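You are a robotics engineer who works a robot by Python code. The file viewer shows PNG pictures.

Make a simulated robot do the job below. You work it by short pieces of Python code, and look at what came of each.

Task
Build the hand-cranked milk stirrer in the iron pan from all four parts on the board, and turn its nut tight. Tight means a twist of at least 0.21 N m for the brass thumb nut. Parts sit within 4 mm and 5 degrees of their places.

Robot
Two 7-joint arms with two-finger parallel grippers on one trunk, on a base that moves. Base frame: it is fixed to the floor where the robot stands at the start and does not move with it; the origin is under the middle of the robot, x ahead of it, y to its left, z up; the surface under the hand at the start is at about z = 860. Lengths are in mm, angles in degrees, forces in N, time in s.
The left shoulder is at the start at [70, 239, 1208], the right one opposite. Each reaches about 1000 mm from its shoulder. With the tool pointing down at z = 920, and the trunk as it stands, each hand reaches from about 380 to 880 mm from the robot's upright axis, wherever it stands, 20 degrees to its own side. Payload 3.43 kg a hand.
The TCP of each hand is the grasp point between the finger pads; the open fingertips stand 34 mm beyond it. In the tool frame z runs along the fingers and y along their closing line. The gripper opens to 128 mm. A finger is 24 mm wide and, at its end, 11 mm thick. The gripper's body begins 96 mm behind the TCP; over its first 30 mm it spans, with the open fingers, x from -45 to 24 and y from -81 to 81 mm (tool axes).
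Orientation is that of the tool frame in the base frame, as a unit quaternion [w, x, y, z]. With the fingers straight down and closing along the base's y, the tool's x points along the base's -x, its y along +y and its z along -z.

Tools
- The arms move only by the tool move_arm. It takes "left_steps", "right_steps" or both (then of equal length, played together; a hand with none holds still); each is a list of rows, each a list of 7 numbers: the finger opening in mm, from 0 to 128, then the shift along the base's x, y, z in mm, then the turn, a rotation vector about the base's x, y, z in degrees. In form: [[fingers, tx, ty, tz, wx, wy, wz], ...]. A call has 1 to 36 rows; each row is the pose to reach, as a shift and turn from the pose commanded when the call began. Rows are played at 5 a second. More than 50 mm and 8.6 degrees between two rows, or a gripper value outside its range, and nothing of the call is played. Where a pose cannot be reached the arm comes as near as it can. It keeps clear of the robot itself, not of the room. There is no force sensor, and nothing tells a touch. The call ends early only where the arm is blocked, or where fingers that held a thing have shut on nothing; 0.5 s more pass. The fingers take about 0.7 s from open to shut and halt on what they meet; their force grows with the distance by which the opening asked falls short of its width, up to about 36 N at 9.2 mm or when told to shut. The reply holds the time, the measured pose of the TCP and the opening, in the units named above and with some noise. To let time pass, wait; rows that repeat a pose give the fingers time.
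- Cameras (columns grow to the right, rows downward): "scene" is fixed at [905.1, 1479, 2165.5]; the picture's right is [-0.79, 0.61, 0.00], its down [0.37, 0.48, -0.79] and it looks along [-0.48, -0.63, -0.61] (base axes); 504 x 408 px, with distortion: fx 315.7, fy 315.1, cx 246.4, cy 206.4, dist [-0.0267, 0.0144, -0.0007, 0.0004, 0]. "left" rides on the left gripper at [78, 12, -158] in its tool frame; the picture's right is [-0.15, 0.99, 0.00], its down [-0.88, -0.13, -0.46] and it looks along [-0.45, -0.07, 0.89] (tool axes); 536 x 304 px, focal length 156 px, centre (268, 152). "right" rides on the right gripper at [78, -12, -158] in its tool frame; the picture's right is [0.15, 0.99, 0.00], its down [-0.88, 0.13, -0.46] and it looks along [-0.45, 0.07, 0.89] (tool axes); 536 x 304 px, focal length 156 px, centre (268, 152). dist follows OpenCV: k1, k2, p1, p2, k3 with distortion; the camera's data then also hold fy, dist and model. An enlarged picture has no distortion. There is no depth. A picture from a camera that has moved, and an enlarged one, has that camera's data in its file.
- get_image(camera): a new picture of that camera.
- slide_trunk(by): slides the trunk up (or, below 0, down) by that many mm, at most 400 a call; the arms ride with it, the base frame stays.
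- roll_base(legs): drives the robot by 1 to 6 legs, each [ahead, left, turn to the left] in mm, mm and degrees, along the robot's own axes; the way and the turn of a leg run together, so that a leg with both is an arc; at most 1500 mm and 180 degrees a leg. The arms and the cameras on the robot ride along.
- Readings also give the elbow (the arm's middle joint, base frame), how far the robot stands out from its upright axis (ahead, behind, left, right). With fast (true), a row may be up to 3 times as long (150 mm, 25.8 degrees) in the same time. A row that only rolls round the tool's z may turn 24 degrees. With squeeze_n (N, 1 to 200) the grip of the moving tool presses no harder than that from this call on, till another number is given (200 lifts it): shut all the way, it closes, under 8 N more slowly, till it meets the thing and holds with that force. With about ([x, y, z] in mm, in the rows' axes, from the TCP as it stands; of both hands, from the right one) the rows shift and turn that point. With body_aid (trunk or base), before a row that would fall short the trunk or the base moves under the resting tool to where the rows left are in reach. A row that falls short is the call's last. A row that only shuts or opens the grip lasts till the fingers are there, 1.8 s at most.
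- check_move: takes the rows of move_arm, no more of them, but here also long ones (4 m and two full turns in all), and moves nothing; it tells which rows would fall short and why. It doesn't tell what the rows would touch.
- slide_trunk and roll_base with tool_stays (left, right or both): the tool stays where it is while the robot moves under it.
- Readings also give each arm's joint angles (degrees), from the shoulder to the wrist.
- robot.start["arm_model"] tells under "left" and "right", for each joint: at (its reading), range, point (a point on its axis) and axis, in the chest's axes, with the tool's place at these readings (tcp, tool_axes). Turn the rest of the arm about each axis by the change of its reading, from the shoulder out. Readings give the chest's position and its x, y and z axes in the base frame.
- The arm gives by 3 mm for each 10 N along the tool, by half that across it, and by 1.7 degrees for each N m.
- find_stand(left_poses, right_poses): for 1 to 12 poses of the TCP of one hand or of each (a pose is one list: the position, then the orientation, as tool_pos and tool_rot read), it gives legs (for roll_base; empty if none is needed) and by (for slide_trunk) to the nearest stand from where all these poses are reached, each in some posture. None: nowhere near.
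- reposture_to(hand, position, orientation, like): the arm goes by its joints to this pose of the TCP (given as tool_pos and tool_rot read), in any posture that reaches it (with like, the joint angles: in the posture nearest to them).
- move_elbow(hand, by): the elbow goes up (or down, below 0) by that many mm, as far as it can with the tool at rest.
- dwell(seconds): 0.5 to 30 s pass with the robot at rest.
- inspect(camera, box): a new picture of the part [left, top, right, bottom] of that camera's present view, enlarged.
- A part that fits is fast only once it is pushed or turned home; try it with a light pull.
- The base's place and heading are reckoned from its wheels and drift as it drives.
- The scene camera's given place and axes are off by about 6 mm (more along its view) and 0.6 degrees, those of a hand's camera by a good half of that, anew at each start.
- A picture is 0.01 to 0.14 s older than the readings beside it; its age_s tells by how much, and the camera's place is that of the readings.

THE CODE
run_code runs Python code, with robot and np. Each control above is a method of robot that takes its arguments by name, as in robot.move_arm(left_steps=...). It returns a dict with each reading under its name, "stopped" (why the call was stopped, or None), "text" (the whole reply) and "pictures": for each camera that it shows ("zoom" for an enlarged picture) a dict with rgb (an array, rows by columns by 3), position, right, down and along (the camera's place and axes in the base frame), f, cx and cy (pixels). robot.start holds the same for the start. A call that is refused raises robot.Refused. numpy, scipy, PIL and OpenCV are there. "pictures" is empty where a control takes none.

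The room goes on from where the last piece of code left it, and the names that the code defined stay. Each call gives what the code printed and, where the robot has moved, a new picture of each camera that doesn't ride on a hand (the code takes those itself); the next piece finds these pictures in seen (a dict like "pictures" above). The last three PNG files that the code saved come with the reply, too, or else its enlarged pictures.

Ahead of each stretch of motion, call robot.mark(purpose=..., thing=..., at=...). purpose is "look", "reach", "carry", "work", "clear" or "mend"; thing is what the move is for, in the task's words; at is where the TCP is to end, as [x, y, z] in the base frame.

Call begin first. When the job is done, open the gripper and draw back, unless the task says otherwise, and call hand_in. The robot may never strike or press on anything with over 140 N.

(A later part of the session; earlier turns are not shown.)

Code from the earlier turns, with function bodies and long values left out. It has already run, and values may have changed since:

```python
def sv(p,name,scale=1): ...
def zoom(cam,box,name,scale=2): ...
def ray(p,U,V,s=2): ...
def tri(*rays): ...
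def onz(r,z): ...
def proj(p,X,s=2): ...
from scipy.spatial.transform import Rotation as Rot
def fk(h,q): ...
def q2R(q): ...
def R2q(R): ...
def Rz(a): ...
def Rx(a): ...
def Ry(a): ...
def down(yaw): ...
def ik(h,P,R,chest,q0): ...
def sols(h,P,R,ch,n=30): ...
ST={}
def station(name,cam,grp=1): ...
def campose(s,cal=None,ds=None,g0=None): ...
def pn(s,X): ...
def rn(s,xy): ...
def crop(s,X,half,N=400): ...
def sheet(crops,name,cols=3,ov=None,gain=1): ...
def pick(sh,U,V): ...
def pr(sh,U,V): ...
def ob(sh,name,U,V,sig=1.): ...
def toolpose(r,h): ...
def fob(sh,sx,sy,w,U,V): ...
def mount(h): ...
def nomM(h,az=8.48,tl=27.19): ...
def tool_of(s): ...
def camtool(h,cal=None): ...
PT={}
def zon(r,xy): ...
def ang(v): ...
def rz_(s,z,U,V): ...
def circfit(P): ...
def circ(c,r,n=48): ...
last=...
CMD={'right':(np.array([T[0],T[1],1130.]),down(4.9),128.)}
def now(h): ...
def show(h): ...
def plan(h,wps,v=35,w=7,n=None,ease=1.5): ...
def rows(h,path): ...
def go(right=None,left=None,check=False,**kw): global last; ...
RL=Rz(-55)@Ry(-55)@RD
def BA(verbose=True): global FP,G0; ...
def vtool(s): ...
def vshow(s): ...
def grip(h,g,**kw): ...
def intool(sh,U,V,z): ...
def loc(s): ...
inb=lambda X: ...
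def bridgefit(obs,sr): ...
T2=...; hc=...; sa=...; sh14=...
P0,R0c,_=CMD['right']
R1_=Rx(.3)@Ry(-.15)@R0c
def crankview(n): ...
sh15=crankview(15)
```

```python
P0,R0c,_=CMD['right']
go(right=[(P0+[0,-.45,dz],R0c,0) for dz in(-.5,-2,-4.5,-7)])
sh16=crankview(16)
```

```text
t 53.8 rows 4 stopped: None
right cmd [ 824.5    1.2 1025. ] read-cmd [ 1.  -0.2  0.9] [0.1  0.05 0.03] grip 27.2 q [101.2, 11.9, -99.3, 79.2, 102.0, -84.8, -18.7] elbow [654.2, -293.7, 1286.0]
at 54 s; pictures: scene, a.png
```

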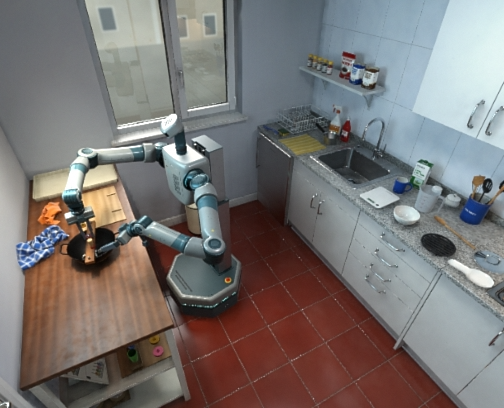

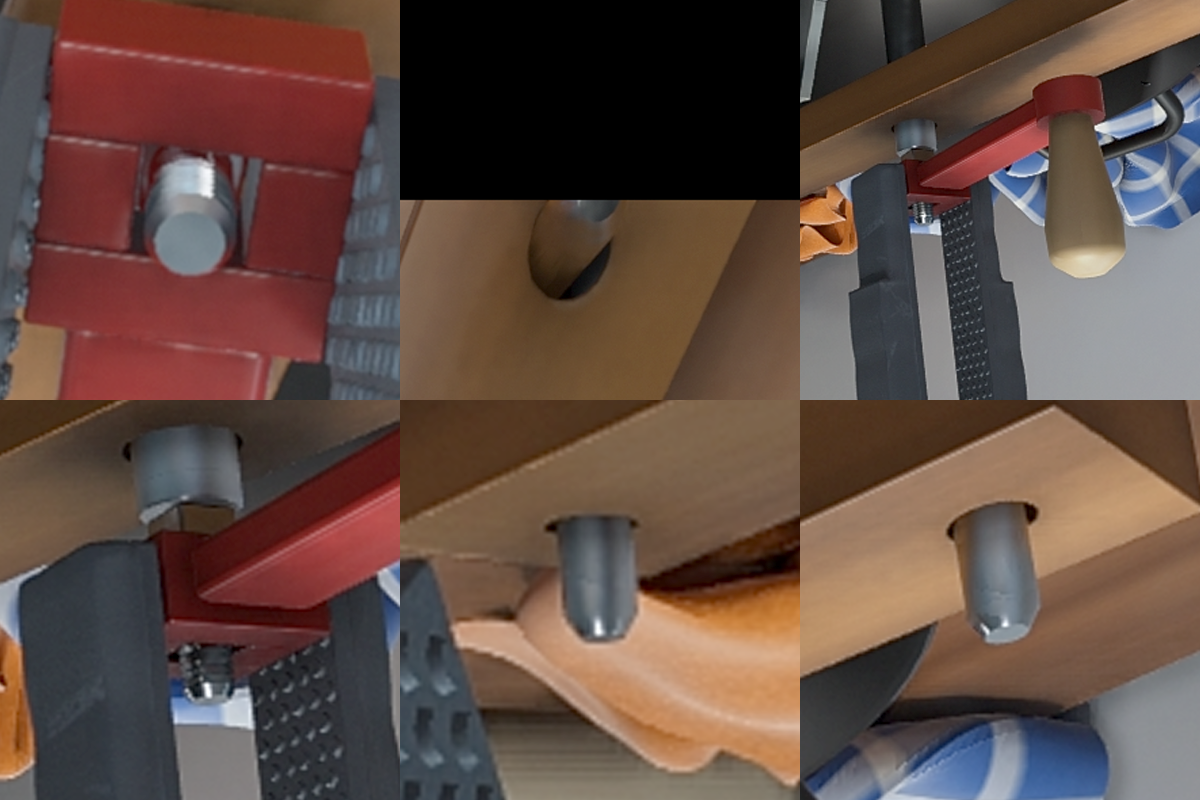

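```python
P0,R0c,_=CMD['right']
go(right=[(P0+[0,0,dz],R0c,0) for dz in(-2.5,-6,-8.5,-10)])
sh17=crankview(17)
```

```text
t 54.8 rows 4 stopped: None
right cmd [ 824.5    1.2 1015. ] read-cmd [ 0.  -0.4  1.8] [-0.06  0.06  0.03] grip 27.2 q [100.5, 11.9, -99.4, 79.1, 101.4, -84.4, -18.7] elbow [653.9, -296.8, 1279.1]
at 55 s; pictures: scene, a.png
```

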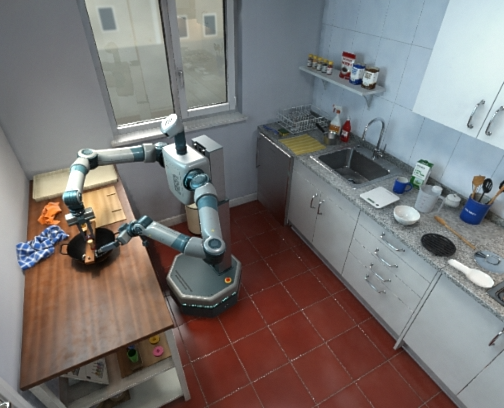

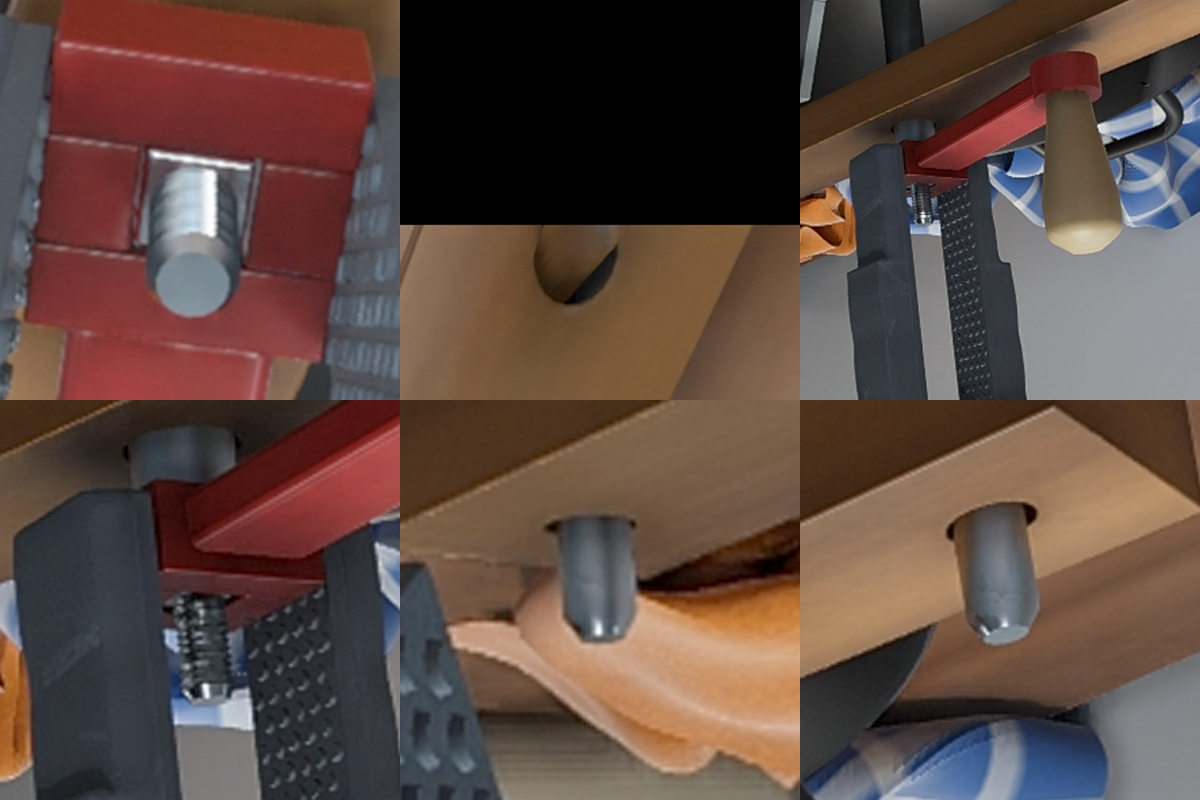

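```python
P0,R0c,_=CMD['right']
robot.mark(purpose='clear',thing='crank',at=[float(P0[0]),float(P0[1]),1060])
grip('right',46)
sh18=crankview(18)
```

```text
t 55.6 rows 1 stopped: None
right cmd [ 824.5    1.2 1015. ] read-cmd [1.2 0.4 0. ] [-0.14  0.14  0.03] grip 45.4 q [100.2, 11.8, -99.6, 79.1, 101.2, -84.3, -18.7] elbow [654.0, -295.7, 1280.0]
at 56 s; pictures: scene, a.png
```

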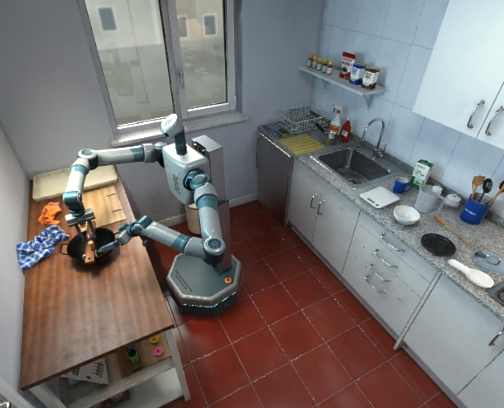

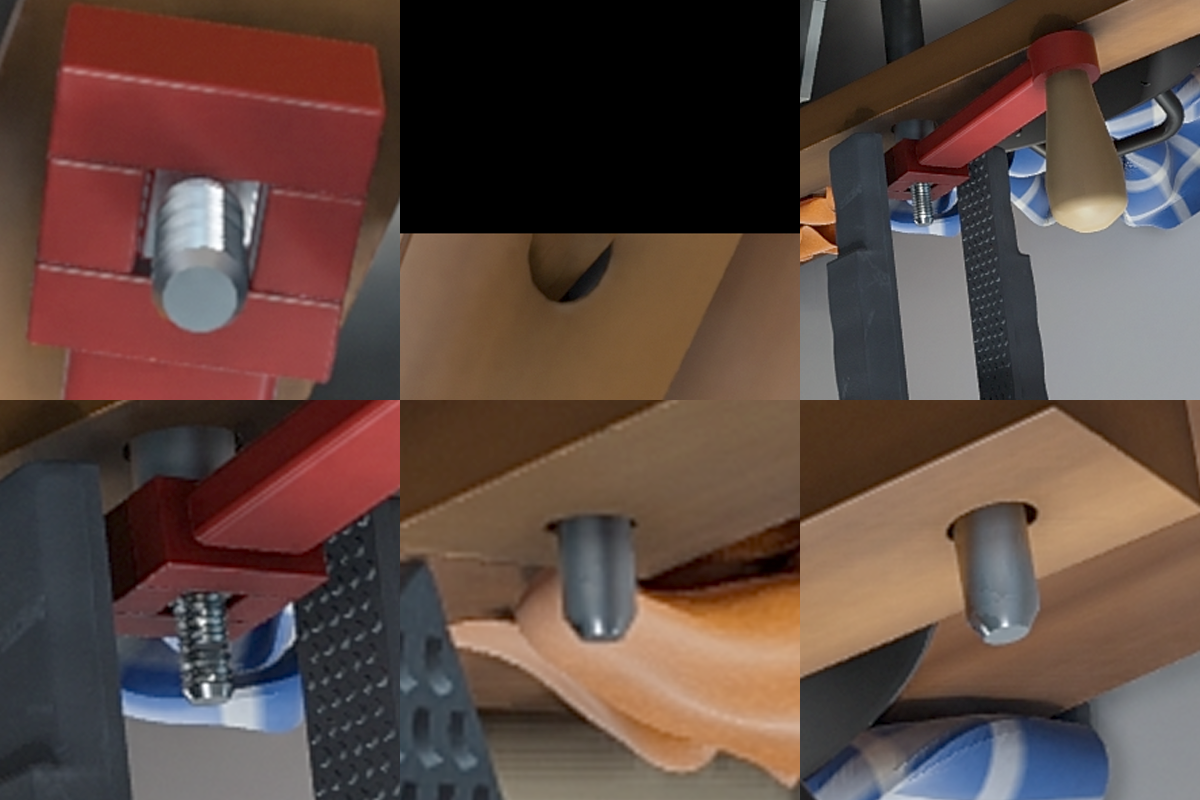

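```python
for n,U,V in [('p1t',599,636),('p2t',1006,632.5),('tip2',208.5,701)]: ob(sh18,n,U,V)
loc('L18')
o,d=pr(sh18,1087,203)
ts=np.linspace(250,390,1401); X=o+ts[:,None]*d; K=X[np.argmin(np.abs(np.linalg.norm(X[:,:2]-T2[:2],axis=1)-95.3))]
print('knob',K.round(1),ang(K-T2),'dia',80*sh18['crops'][2]['k']*((K-o)@campose('L18')[1][:,2]))
K0=T2+Rz(84.7)@[95.3,0,0]; K0[2]=K[2]; print(K0.round(1),zon((o,d),K0))
K=o+d*((K0-o)@d)
PLK=K-22*RL[:,2]-[0,1.1,.8]
pl=plan('left',[(PLK-55*RL[:,2],RL,75),(PLK,RL,48)],v=14,ease=3)
P0,R0c,_=CMD['right']
G=PT['nut']-[1.2,.5,0]; G[2]=908.5
path=plan('right',[(P0+[0,0,45],R0c,48),([822,-50,1072],down(92),52),([816,-215,1048],down(114),56),(G+[0,0,75],down(120),56),(G,down(120),56)],v=34,w=7.5,ease=2.5)
pl=[CMD['left']]*max(0,len(path)-len(pl))+pl
for p,q in zip(path,pl): print(p[0].round(0),q[0].round(0))
robot.mark(purpose='reach',thing='brass thumb nut',at=[float(a) for a in G])
go(right=path,left=pl)
station('R19','right');station('L19','left')
cc=[crop('R19',PT['nut'],40),crop('R19',PT['p1t'],30),crop('L19',K,45),crop('L19',[826,0,1000],30)]+[crop('L19',PT[k]+[0,0,-5],25) for k in('p1t','p2t')]
sh19=sheet(cc,'a.png',gain=1.3); sv(ST['L19']['pic'],'l.png',2)
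```

```text
L18 res [ 0.1  0.3 -0.2  0.7  0.3 -1.1]
L18 seen tool [ 731.66  199.55 1081.69] minus cmd [0.1  0.99 0.69] [-0.05  0.08  0.27]
knob [ 833.2   95.3 1029.3] 85.57 dia 24.941573826426882
[ 834.6   95.2 1029.3] (np.float64(1029.1), 1.1)
[ 824.    1. 1021.] [ 732.  199. 1081.]
[ 824.    1. 1040.] [ 732.  199. 1081.]
[ 824.   -8. 1066.] [ 733.  197. 1081.]
[ 822.  -39. 1071.] [ 739.  194. 1081.]
[ 821.  -70. 1072.] [ 748.  188. 1081.]
[ 820. -102. 1070.] [ 758.  181. 1080.]
[ 819. -133. 1066.] [ 768.  173. 1079.]
[ 818. -164. 1061.] [ 778.  164. 1077.]
[ 817. -195. 1054.] [ 787.  156. 1075.]
[ 816. -224. 1043.] [ 796.  147. 1073.]
[ 815. -248. 1023.] [ 804.  137. 1069.]
[ 814. -264.  996.] [ 811.  129. 1062.]
[ 814. -267.  965.] [ 816.  120. 1054.]
[ 814. -267.  934.] [ 820.  114. 1047.]
[ 814. -267.  915.] [ 823.  110. 1042.]
[ 814. -267.  908.] [ 823.  108. 1041.]
t 60.1 rows 16 stopped: None
right cmd [ 813.7 -266.9  908.5] read-cmd [-0.8 -1.3  0.8] [ 0.04 -0.16 -0.1 ] grip 54.3 q [93.1, 42.1, -103.9, 93.2, 91.4, -77.9, -69.0] elbow [573.1, -504.3, 1222.1]
left cmd [ 823.4  108.3 1040.9] read-cmd [ 0.2 -1.9 -1. ] [ 0.05 -0.12 -0.15] grip 48.5 q [70.3, 48.8, -67.9, 114.4, 73.0, -46.9, 9.1] elbow [523.6, 539.6, 1116.4]
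at 60 s; pictures: scene, a.png, l.png
```

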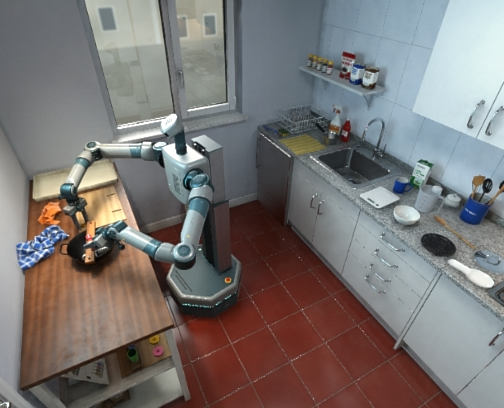

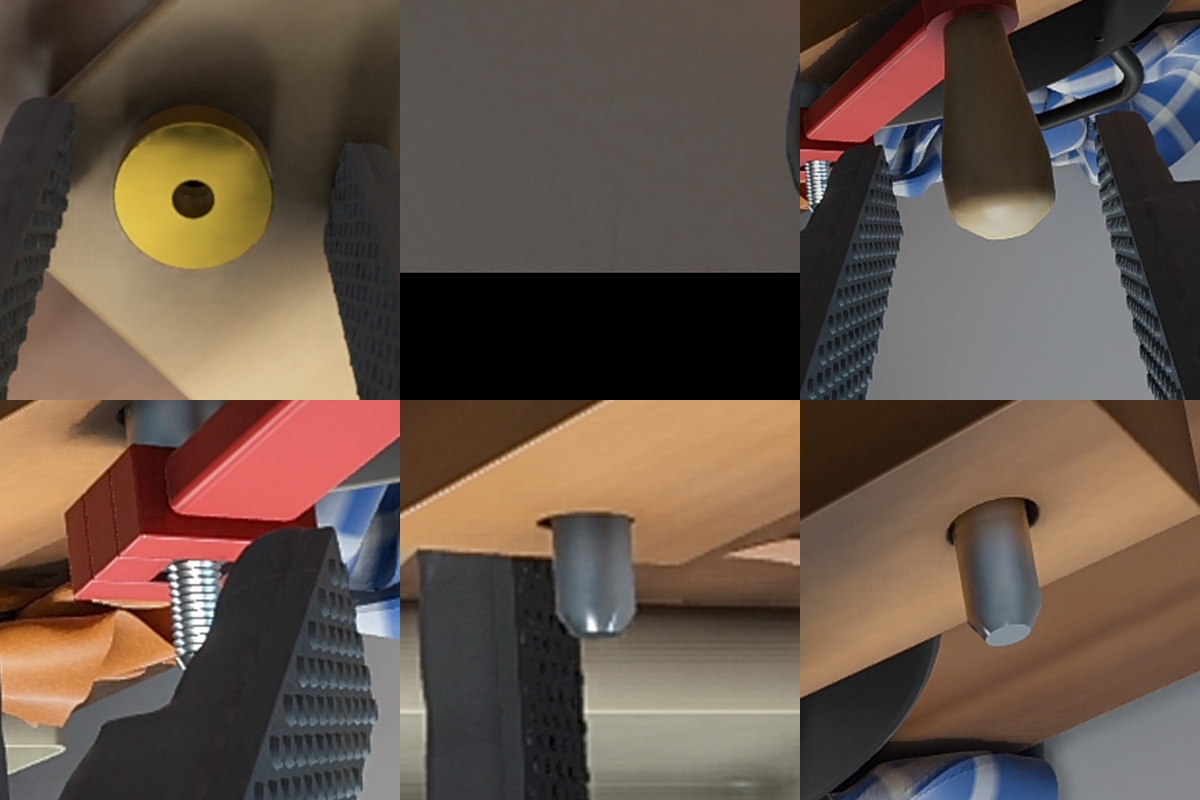

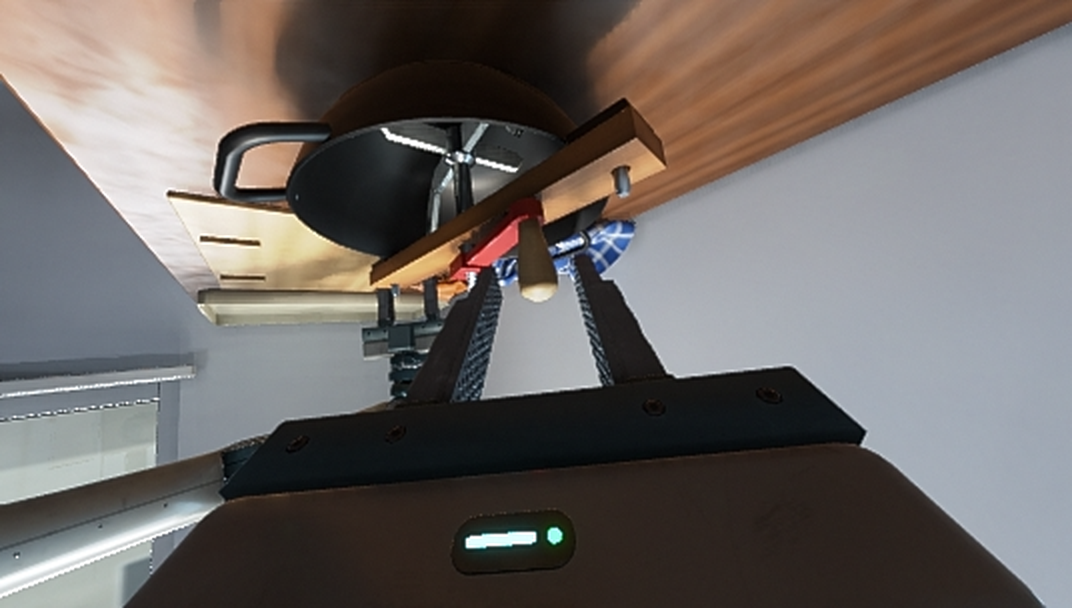

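```python
for n,U,V in [('nut',193,199),('p1t',599,634),('p2t',1008.5,634.5)]: ob(sh19,n,U,V)
P,R=loc('R19'); print('nut in tool',((PT['nut']-P)@R).round(2))
rimp=[(113.5,192),(272.5,198),(193,268.5),(195,121),(136,143),(250,249),(137,247),(251,144)]
for z_ in(20,22,24): print(z_,circfit([intool(sh19,*u,z_) for u in rimp]))
P,R=loc('L19'); print(tri(pr(sh18,1087,203),pr(sh19,1000,201)),zon(pr(sh19,1000,201),K),'knob in tool',((K-P)@R).round(2),intool(sh19,1000,201,21))
```

```text
R19 res [0.2 0. ]
R19 seen tool [ 813.6  -268.02  910.2 ] minus cmd [-0.06 -1.12  1.7 ] [-0.14 -0.01 -0.13]
nut in tool [-0.83 -1.92 23.3 ]
20 (array([ 0.9 , -2.07]), np.float64(15.74), np.float64(0.12))
22 (array([ 0.01, -1.97]), np.float64(15.93), np.float64(0.12))
24 (array([-0.87, -1.87]), np.float64(16.11), np.float64(0.13))
L19 res [ 0.3  0.3 -0.2 -0.1]
L19 seen tool [ 823.36  107.26 1040.62] minus cmd [-0.02 -0.99 -0.27] [ 0.13 -0.16 -0.17]
(array([ 831.9,   97.1, 1030. ]), [0.2, 0.2]) (np.float64(1029.6), 0.1) knob in tool [ 0.1   1.23 19.99] [-0.90499131  1.03430539 21.        ]
at 60 s; pictures: none, as the robot has not moved
```

```python
P0,R0c,_=CMD['right']; P0=P0+R0c@[0.3,-2,-.5]
Q0,QR,_=CMD['left']; Q0=Q0+QR@[0,1,0]
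go(right=[(P0,R0c,44),(P0,R0c,40)]+[(P0,R0c,0)]*4,left=[(Q0,QR,38),(Q0,QR,34)]+[(Q0,QR,0)]*4,squeeze_n=18)
station('R20','right');station('L20','left')
cc=[crop('R20',PT['nut'],22),crop('L20',[830,50,990],60),crop('L20',K,45),crop('L20',[826,0,1000],30)]+[crop('L20',PT[k]+[0,0,-5],25) for k in('p1t','p2t')]
sh20=sheet(cc,'a.png',gain=1.3)
```

```text
t 62.2 rows 6 stopped: None
right cmd [ 815.5 -266.2  909. ] read-cmd [ 0.5 -0.9  1.1] [ 0.06  0.1  -0.16] grip 30.8 q [92.9, 41.7, -103.7, 92.6, 91.6, -78.1, -69.3] elbow [576.9, -501.0, 1217.9]
left cmd [ 824.2  108.8 1040.9] read-cmd [ 0.1 -1.4 -0.1] [0.09 0.09 0.24] grip 24.0 q [70.4, 48.8, -67.9, 114.3, 72.8, -47.1, 9.7] elbow [523.6, 539.6, 1116.4]
at 62 s; pictures: scene, a.png
```

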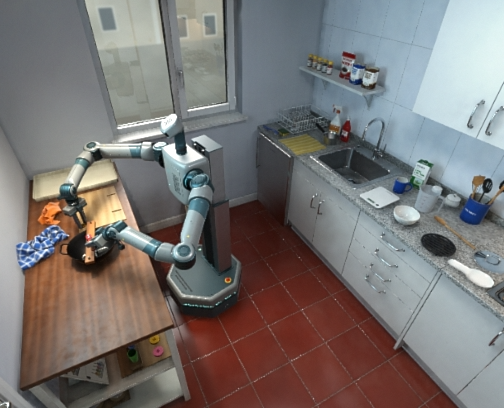

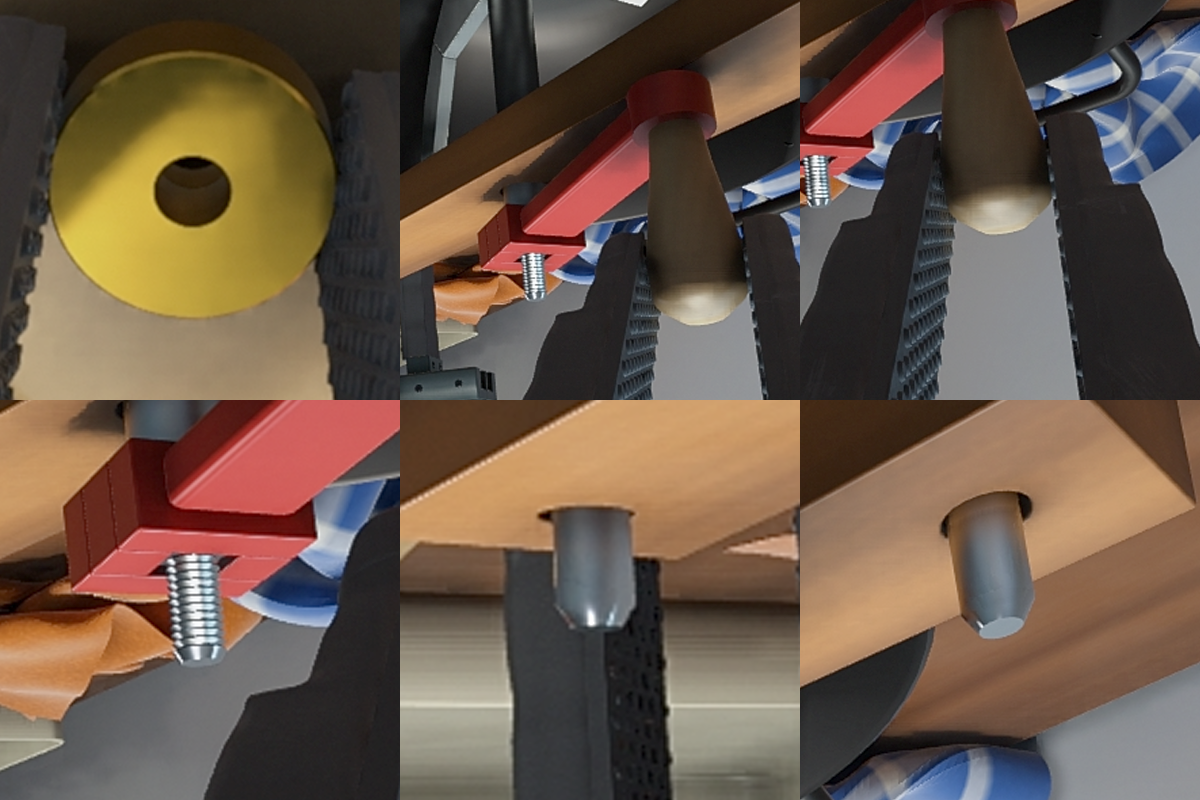

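```python
for n,U,V in [('nut',193,191),('p1t',598,628),('p2t',1001,627.5),('tip2',199.5,663)]: ob(sh20,n,U,V)
loc('L20');loc('R20')
def onplane(r,p,n): o,d=r; return o+d*((p-o)@n)/(d@n)
def pitch(sh,a,b,hd=85.):
    n=Rz(hd)@[0,1,0]; A=onplane(pr(sh,*a),T2+8*n,n); B_=onplane(pr(sh,*b),T2+8*n,n)
    return ((A-T2)@Rz(hd)).round(1),((B_-T2)@Rz(hd)).round(1),round(float(np.degrees(np.arcsin((B_-A)[2]/np.linalg.norm(B_-A)))),2)
print('now',pitch(sh20,(526,230),(633,135)),pitch(sh20,(526,230),(633,135),86))
print('held',pitch(sh17,(920,165),(1033,99)),'free',pitch(sh18,(922,163),(1031,80)))
rimp=[(50,184),(335,192),(193,318.5),(197,54),(93,92),(294,284),(91,277),(295,96)]
for z_ in(20,22,24): print(z_,circfit([intool(sh20,*u,z_) for u in rimp]),intool(sh20,193,191,z_).round(2))
print('nut in tool',((PT['nut']-vtool('R20')[0])@vtool('R20')[1]).round(2))
```

```text
L20 res [-0.8  0.7  0.   0.5  0.8 -1. ]
L20 seen tool [ 825.12  107.45 1040.12] minus cmd [ 0.91 -1.37 -0.77] [0.1  0.09 0.15]
R20 res [0.1 0.2]
R20 seen tool [ 815.35 -267.11  909.95] minus cmd [-0.2  -0.95  0.95] [-0.1   0.15 -0.15]
now (array([ 14.4,   8. , -20.3]), array([ 85.1,   8. , -24.6]), -3.51) (array([ 15.1,   8. , -20.1]), array([ 87.6,   8. , -23.4]), -2.65)
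held (array([ 13.5,   8. , -19.2]), array([ 83.9,   8. , -19.2]), 0.03) free (array([ 15.4,   8. , -19. ]), array([ 84.4,   8. , -25. ]), -5.0)
20 (array([ 0.43, -0.15]), np.float64(15.52), np.float64(0.16)) [ 0.52 -0.21 20.  ]
22 (array([-0.46, -0.03]), np.float64(15.7), np.float64(0.16)) [-0.37 -0.09 22.  ]
24 (array([-1.36,  0.1 ]), np.float64(15.88), np.float64(0.16)) [-1.26  0.03 24.  ]
nut in tool [-0.87 -0.   23.06]
at 62 s; pictures: none, as the robot has not moved
```

```python
hn_=np.array([-.5,0,22.3]); ny=150
H=T2-down(ny)@[hn_[0],0,0]-[1.2,.2,0]; H[2]=1053.5
P0=CMD['right'][0]
path=plan('right',[(P0+[0,0,70],down(120),0),([817,-215,1055],down(126),0),([823,-50,1080],down(146),0),(H+[0,0,14],down(ny),0),(H,down(ny),0)],v=32,w=7,ease=2.5)
Q0,QR,_=CMD['left']; dK=Rz(85.5)@[1,0,0]; ax=np.cross(dK,[0,0,1]); piv=np.r_[T2[:2],988]+6*dK
pl=[]
for i in range(len(path)):
    Rr=Rot.from_rotvec(ax*np.radians(4.2*min(1,(i+1)/8))).as_matrix(); pl.append((piv+Rr@(Q0-piv),Rr@QR,0))
for p in path: print(p[0].round(0),end=' ')
robot.mark(purpose='carry',thing='brass thumb nut',at=[float(H[0]),float(H[1]),1046])
go(right=path,left=pl)
def nutview(n,zc=1012):
    r,l='R%d'%n,'L%d'%n; station(r,'right');station(l,'left')
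    P,R=tool_of(r)
    return sheet([crop(r,P+R@[0,0,35],30),crop(l,[830,50,990],60),crop(r,[826,0,971],165),crop(l,[826,0,zc],30)]+[crop(l,PT[k]+[0,0,-5],25) for k in('p1t','p2t')],'a.png',gain=1.3)
sh21=nutview(21)
```

```text
[ 816. -266.  915.] [ 816. -266.  933.] [ 816. -266.  962.] [ 816. -265.  991.] [ 816. -253. 1018.] [ 816. -234. 1041.] [ 817. -210. 1057.] [ 818. -182. 1065.] [ 819. -153. 1071.] [ 820. -124. 1075.] [ 821.  -95. 1078.] [ 822.  -65. 1080.] [ 824.  -36. 1079.] [ 825.   -7. 1073.] [ 825.   -0. 1059.] [ 825.   -0. 1053.] t 66.7 rows 16 stopped: None
right cmd [ 825.    -0.2 1053.5] read-cmd [ 0.7  0.  -1.1] [-0.14 -0.08 -0.02] grip 30.8 q [101.1, 11.9, -95.0, 78.3, 100.9, -89.6, -83.9] elbow [652.3, -298.4, 1286.9]
left cmd [ 823.9  104.7 1048.2] read-cmd [-0.3 -0.9 -2.4] [0.15 0.34 0.14] grip 24.0 q [73.1, 47.1, -68.8, 114.5, 71.5, -52.1, 10.9] elbow [537.5, 533.0, 1127.5]
at 67 s; pictures: scene, a.png
```

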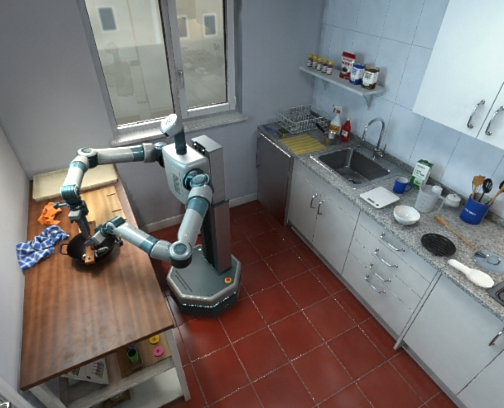

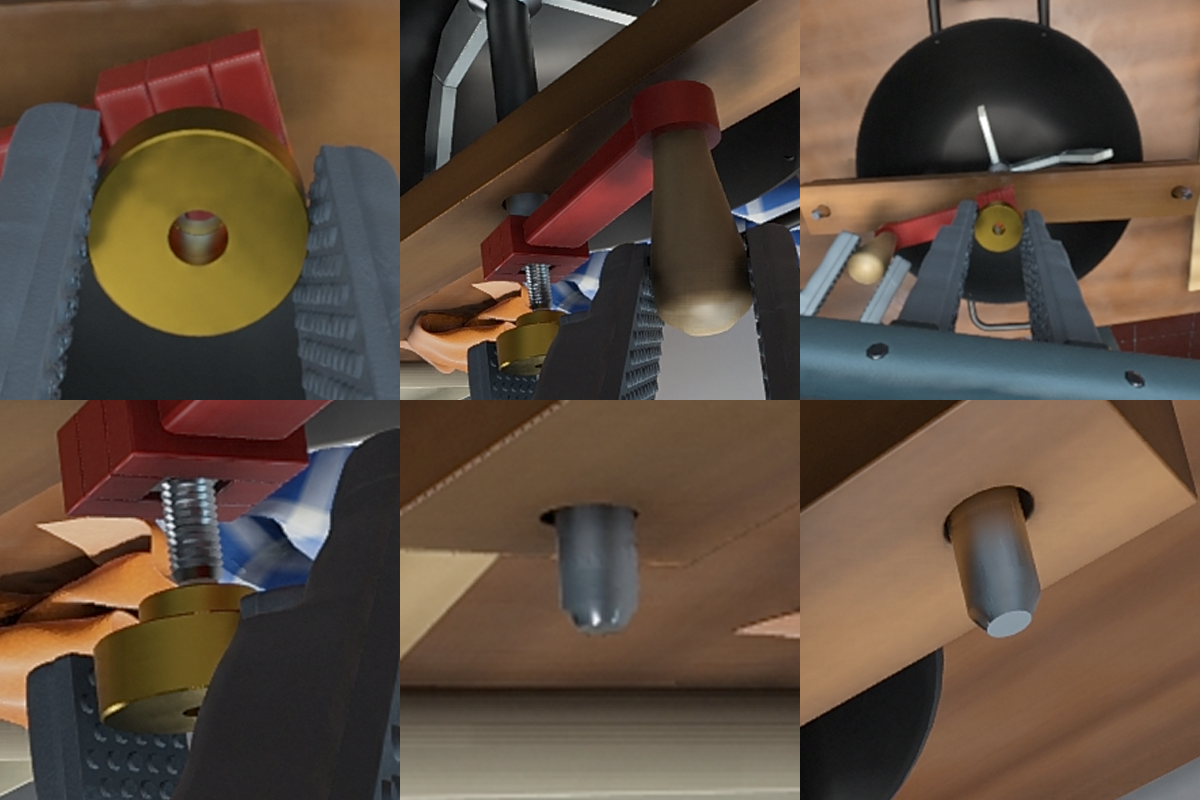

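```python
for n,U,V in [('p1t',602,629),('p2t',1009,623.5)]: ob(sh21,n,U,V)
loc('L21')
shy=sheet([crop('R21',PT['p1t'],20,600),crop('R21',PT['p2t'],20,600),crop('L21',[826,0,1014],22,600),crop('R21',[826,0,1012],26,600)],'a.png',cols=2,gain=1.5)
print(pitch(sh21,(529,240),(637,150),85.5))
```

```text
L21 res [-0.1 -0.2  0.1  0.3]
L21 seen tool [ 825.02  103.67 1047.78] minus cmd [ 1.14 -1.02 -0.44] [0.19 0.42 0.09]
(array([ 14.2,   8. , -19.6]), array([ 86.2,   8. , -16.5]), 2.42)
at 67 s; pictures: a.png
```

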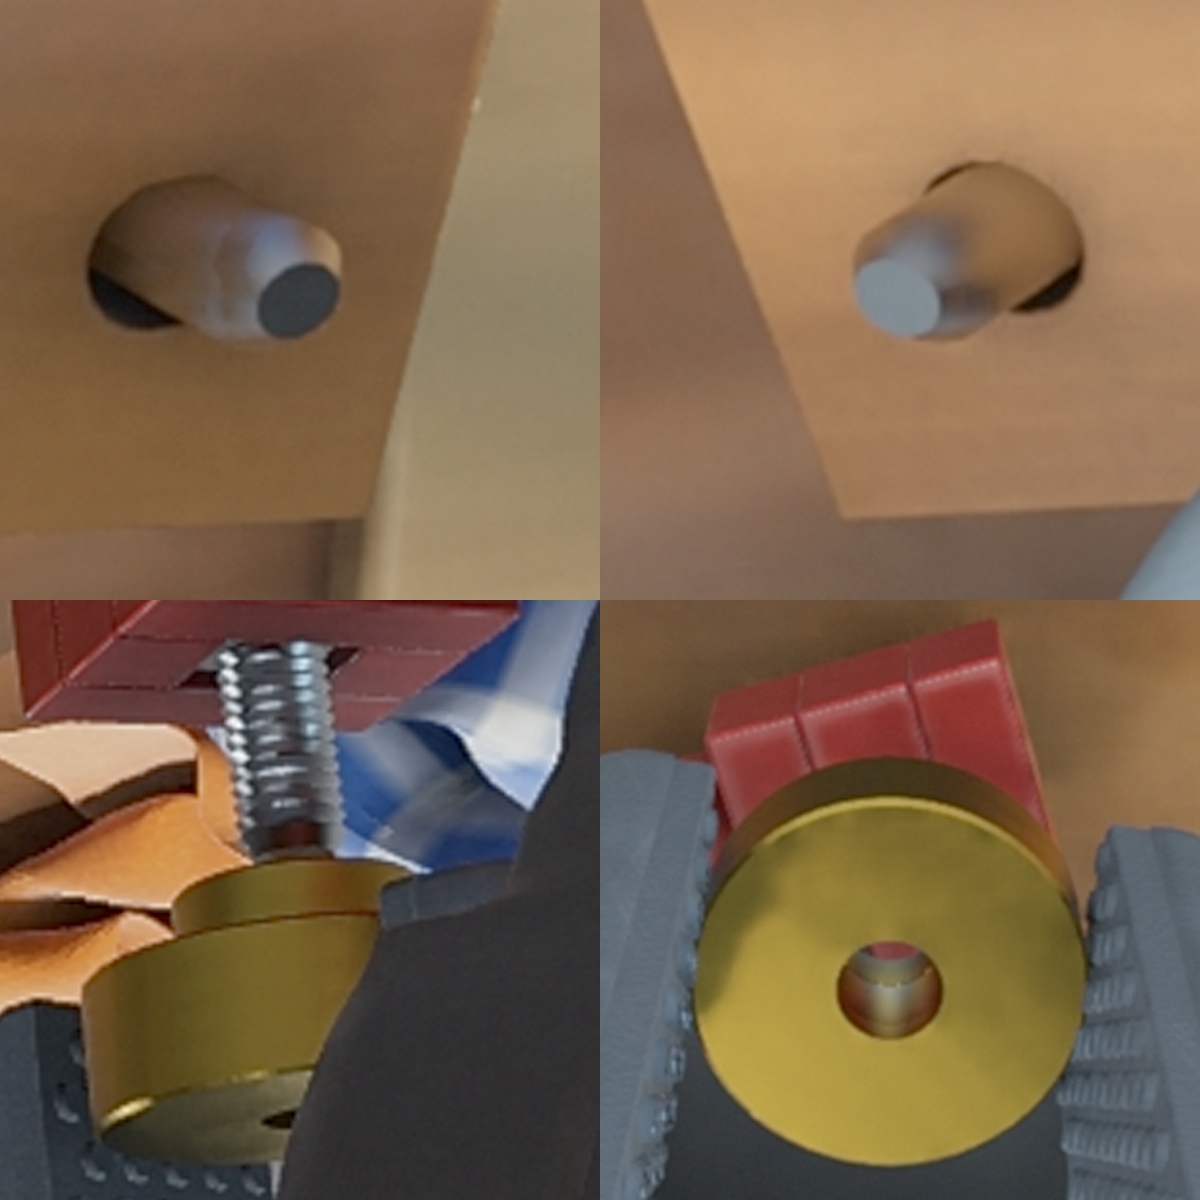

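```python
for n,U,V in [('p1t',299,301),('p2t',898.5,297)]: ob(shy,n,U,V)
P,R=loc('R21')
Nt=onz(pr(shy,890,989.5),1031.3); print('nut top',Nt,'in tool',intool(shy,890,989.5,22.3).round(2),(P+R@hn_).round(2))
print('hub corner +x,-y',tri(pr(shy,1004,660),pr(shy,366,730)),'+x,+y',tri(pr(shy,706,738),pr(shy,518,613)))
print('knob',tri(pr(sh21,867,263),pr(sh21,703,295)))
def sq(c,a,hd): return np.array([np.array(c)+Rz(hd)@[sx*a,sy*a,0] for sx,sy in((1,1),(1,-1),(-1,-1),(-1,1),(1,1))])
ov=[circ(Nt,15.7),circ(Nt,4.2),circ(Nt-[0,0,11.5],15.7),circ(Nt-[0,0,16],9),circ(T2-[0,0,1.2],3.9),circ(T2-[0,0,15],3.9),sq(np.r_[T2[:2],995.2],13.85,85.5)]
sheet(shy['crops'][2:],'a.png',cols=2,ov=ov,gain=1.5);
```

```text
R21 res [-0.  -0.1  0.   0.1]
R21 seen tool [ 826.32    0.53 1052.91] minus cmd [ 1.28  0.68 -0.59] [-0.21 -0.16 -0.07]
nut top [ 826.3    0.7 1031.3] in tool [-0.49 -0.09 22.3 ] [ 825.95    0.7  1030.6 ]
hub corner +x,-y (array([838.2, -14.7, 996. ]), [0.2, 0.2]) +x,+y (array([840.8,  12.9, 995.9]), [0.3, 0.3])
knob (array([ 836. ,   90.6, 1034. ]), [0.9, 0.9])
at 67 s; pictures: a.png
```

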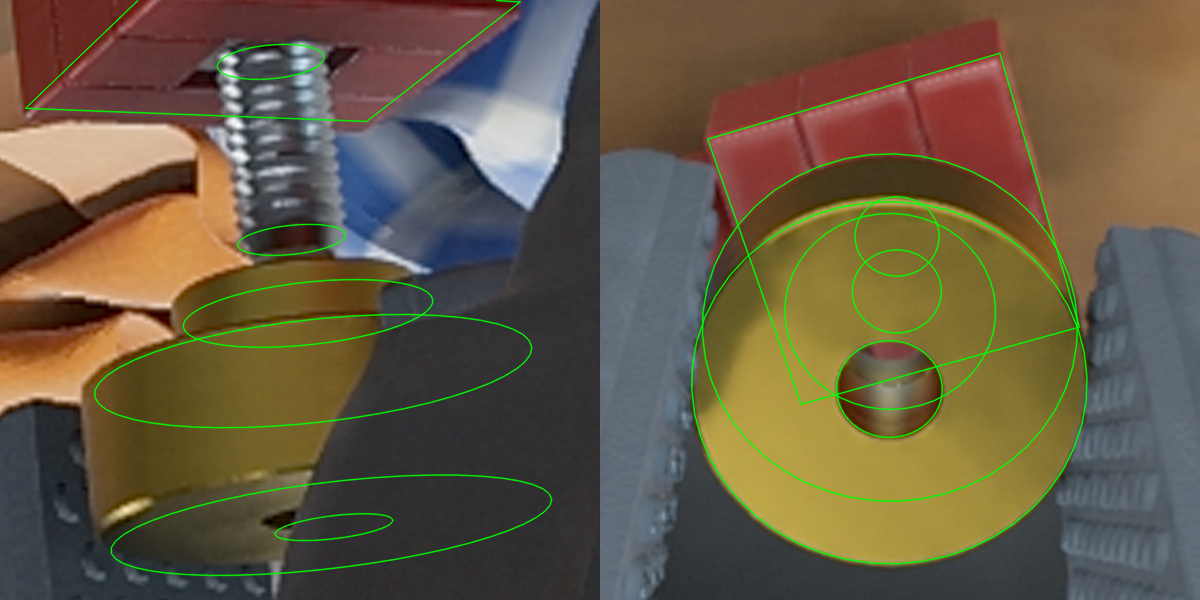

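```python
P0,R0c,_=CMD['right']; R1_=Rx(.15)@Ry(.1)@R0c
go(right=[(P0+[-.1,-.35,dz],R1_,0) for dz in(-1.5,-3.5,-5.5,-6.5)])
def nutview(n,zc=1012):
    r,l='R%d'%n,'L%d'%n; station(r,'right');station(l,'left')
    P,R=tool_of(r)
    return sheet([crop(r,P+R@[0,0,25],24),crop(r,PT['p1t'],20),crop(r,PT['p2t'],20),crop(l,[826,0,zc],25)]+[crop(l,PT[k]+[0,0,-5],25) for k in('p1t','p2t')]+[crop(l,[830,50,1000],65),crop(r,[826,0,971],165)],'a.png',gain=1.3)
sh22=nutview(22)
```

```text
t 67.8 rows 4 stopped: None
right cmd [ 824.9   -0.5 1047. ] read-cmd [1.3 1.  0.8] [-0.29 -0.18 -0.02] grip 30.8 q [100.7, 11.9, -95.1, 78.4, 100.5, -89.3, -83.8] elbow [653.1, -297.0, 1284.8]
at 68 s; pictures: scene, a.png
```

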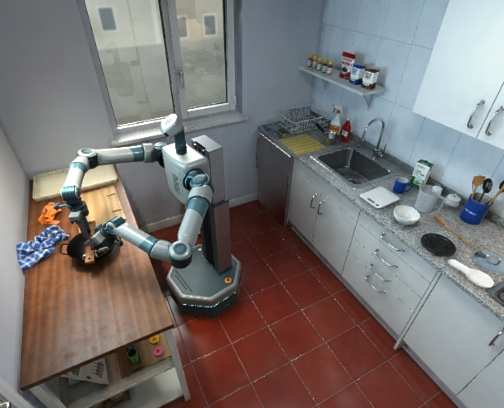

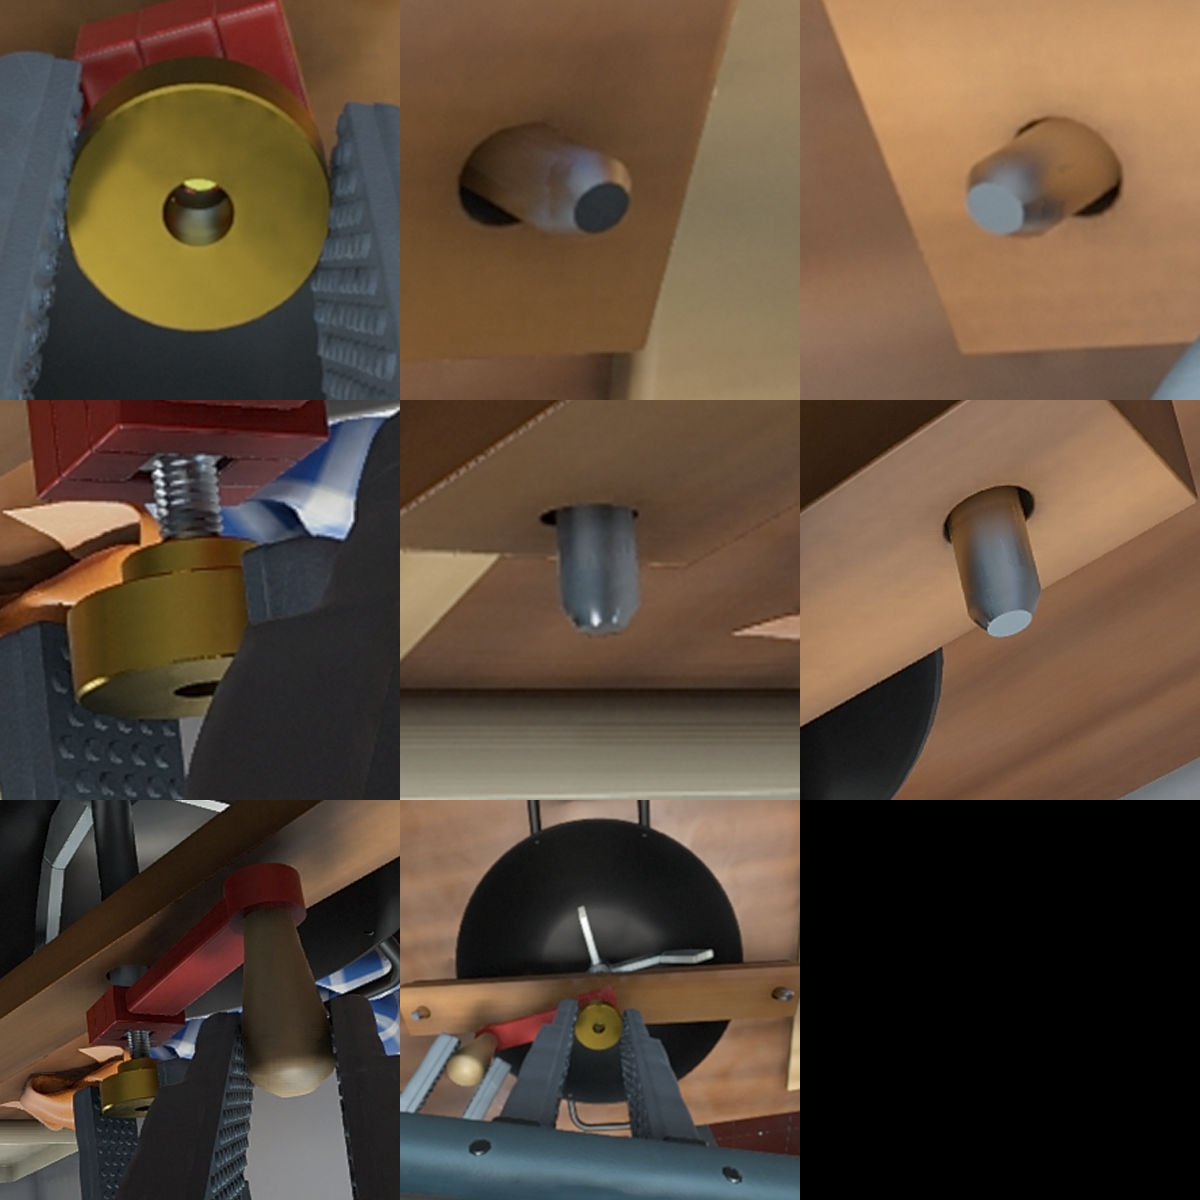

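```python
for n,U,V in [('p1t',601,207),('p2t',995,208),('p1t',602,629.5),('p2t',1009,623.5)]: ob(sh22,n,U,V)
loc('L22');P,R=loc('R22')
print('nut top',tri(pr(sh22,198,212.5),pr(sh22,208,688)),intool(sh22,198,212.5,22.3).round(2),(P+R@hn_).round(2))
```

```text
L22 res [-0.1 -0.2  0.1  0.3]
L22 seen tool [ 824.99  103.29 1048.  ] minus cmd [ 1.12 -1.4  -0.22] [0.17 0.38 0.06]
R22 res [-0.1 -0.   0.1 -0.1]
R22 seen tool [ 826.16    0.39 1047.38] minus cmd [1.23 0.89 0.38] [-0.31 -0.21 -0.1 ]
nut top (array([ 825.5,    0.7, 1024.7]), [0.2, 0.2]) [-0.46 -0.16 22.3 ] [ 825.77    0.58 1025.08]
at 68 s; pictures: none, as the robot has not moved
```

```python
def roll(deg,dz=0,g=0,ecc=(-.5,0),dxy=(0,0),step=22,pre=(),post=(),zfirst=0,**kw):
    """roll the right tool about its own z (positive: clockwise from above)"""
    global last
    P0,R0_,g0=CMD['right']; n=int(np.ceil(abs(deg)/step+1)); sp=np.ones(n); sp[0]=sp[-1]=.5; u=np.cumsum(sp)/sp.sum()
    e=np.array([ecc[0],ecc[1],0]); rws=[[gg,0,0,0,0,0,0] for gg in pre]
    for i,a in enumerate(u):
        R=R0_@Rz(deg*a); d=R0_@e-R@e+np.r_[np.array(dxy)*a,dz*a+zfirst*min(1,(i+1)/2)]
        rws.append([float(x) for x in np.r_[g,d,R0_[:,2]*deg*a]])
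    rws+=[[gg]+rws[-1][1:] for gg in post]
    last=robot.move_arm(right_steps=rws,**kw); CMD['right']=(P0+d,R,rws[-1][0])
    P,Rm=toolpose(last,'right')
    print('t',last['time_s'],'rows',len(rws),'stopped:',last['stopped'],'cmd',CMD['right'][0].round(1),'yaw',ang(-R[:,0]),'read-cmd',(P-CMD['right'][0]).round(1),np.degrees(Rot.from_matrix(Rm@R.T).as_rotvec()).round(2),'grip',last['right_grip_width'],last['left_grip_width'],'q',last['right_joint angles'])
    if last['stopped']: print(last['text'])
    return not last['stopped']
robot.mark(purpose='work',thing='brass thumb nut',at=[825,0,1034])
roll(240,dz=-1.0,zfirst=-1.2)
sh23=nutview(23)
```

```text
t 70.9 rows 12 stopped: None cmd [ 824.5    0.2 1044.8] yaw -90.0 read-cmd [-0.  -0.  -1.2] [-0.07  0.3   0.24] grip 30.8 24.0 q [112.8, 8.6, -116.2, 78.6, 117.8, -74.0, 150.6]
at 71 s; pictures: scene, a.png
```

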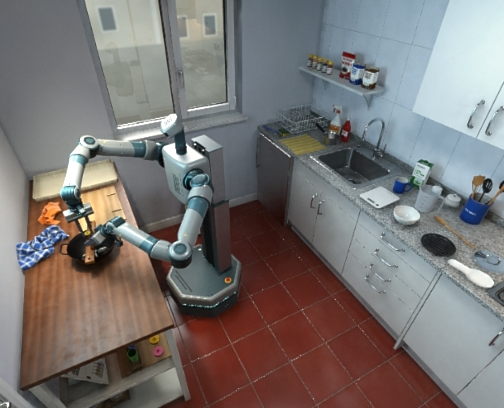

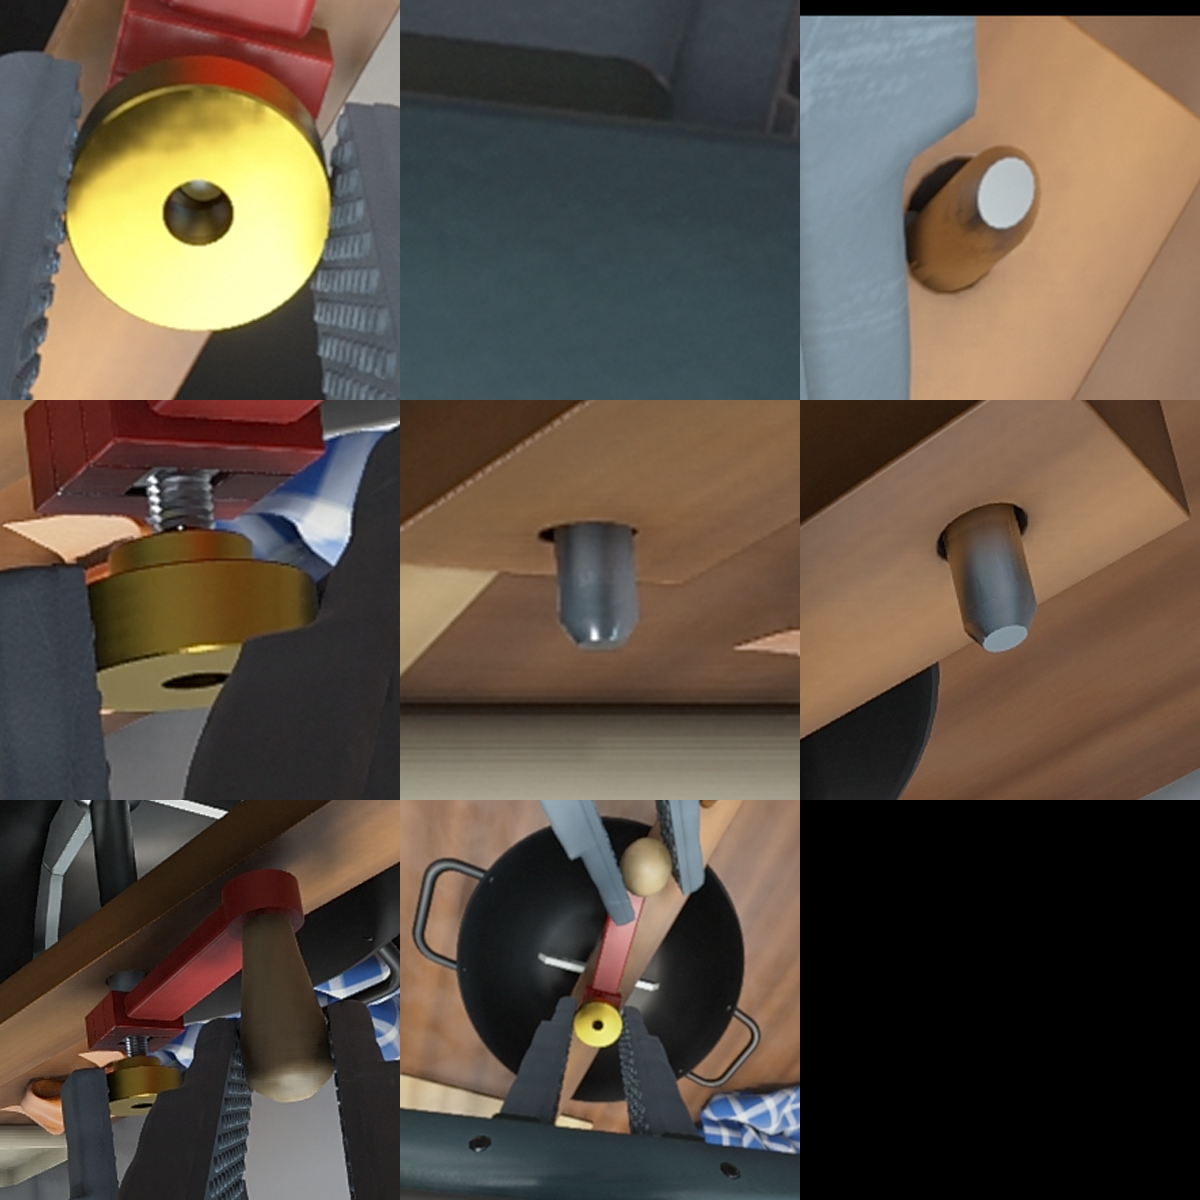

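```python
for n,U,V in [('p2t',1006,193),('p1t',600,646),('p2t',1005,638.5)]: ob(sh23,n,U,V)
loc('L23');P,R=loc('R23')
print('nut top',tri(pr(sh23,198,212.5),pr(sh23,198,681)),intool(sh23,198,212.5,22.3).round(2),(P+R@hn_).round(2))
roll(-300,g=42,pre=(42,42))
sh24=nutview(24)
```

```text
L23 res [-0.1 -0.4  0.1  0.1]
L23 seen tool [ 825.29  102.76 1047.73] minus cmd [ 1.41 -1.94 -0.49] [ 0.05  0.44 -0.03]
R23 res [-0.1  0. ]
R23 seen tool [ 824.88   -0.14 1045.01] minus cmd [ 0.38 -0.39  0.2 ] [0.01 0.28 0.18]
nut top (array([ 824.9,   -0.9, 1021.7]), [0.3, 0.3]) [-0.46 -0.16 22.3 ] [ 824.73   -0.58 1022.7 ]
t 75.2 rows 17 stopped: None cmd [ 824.9   -0.  1044.8] yaw -150.0 read-cmd [-0.5 -0.2  0.2] [ 0.18 -0.01  0.02] grip 41.9 24.0 q [98.6, 12.3, -91.6, 78.7, 98.1, -91.4, -143.4]
at 75 s; pictures: scene, a.png
```

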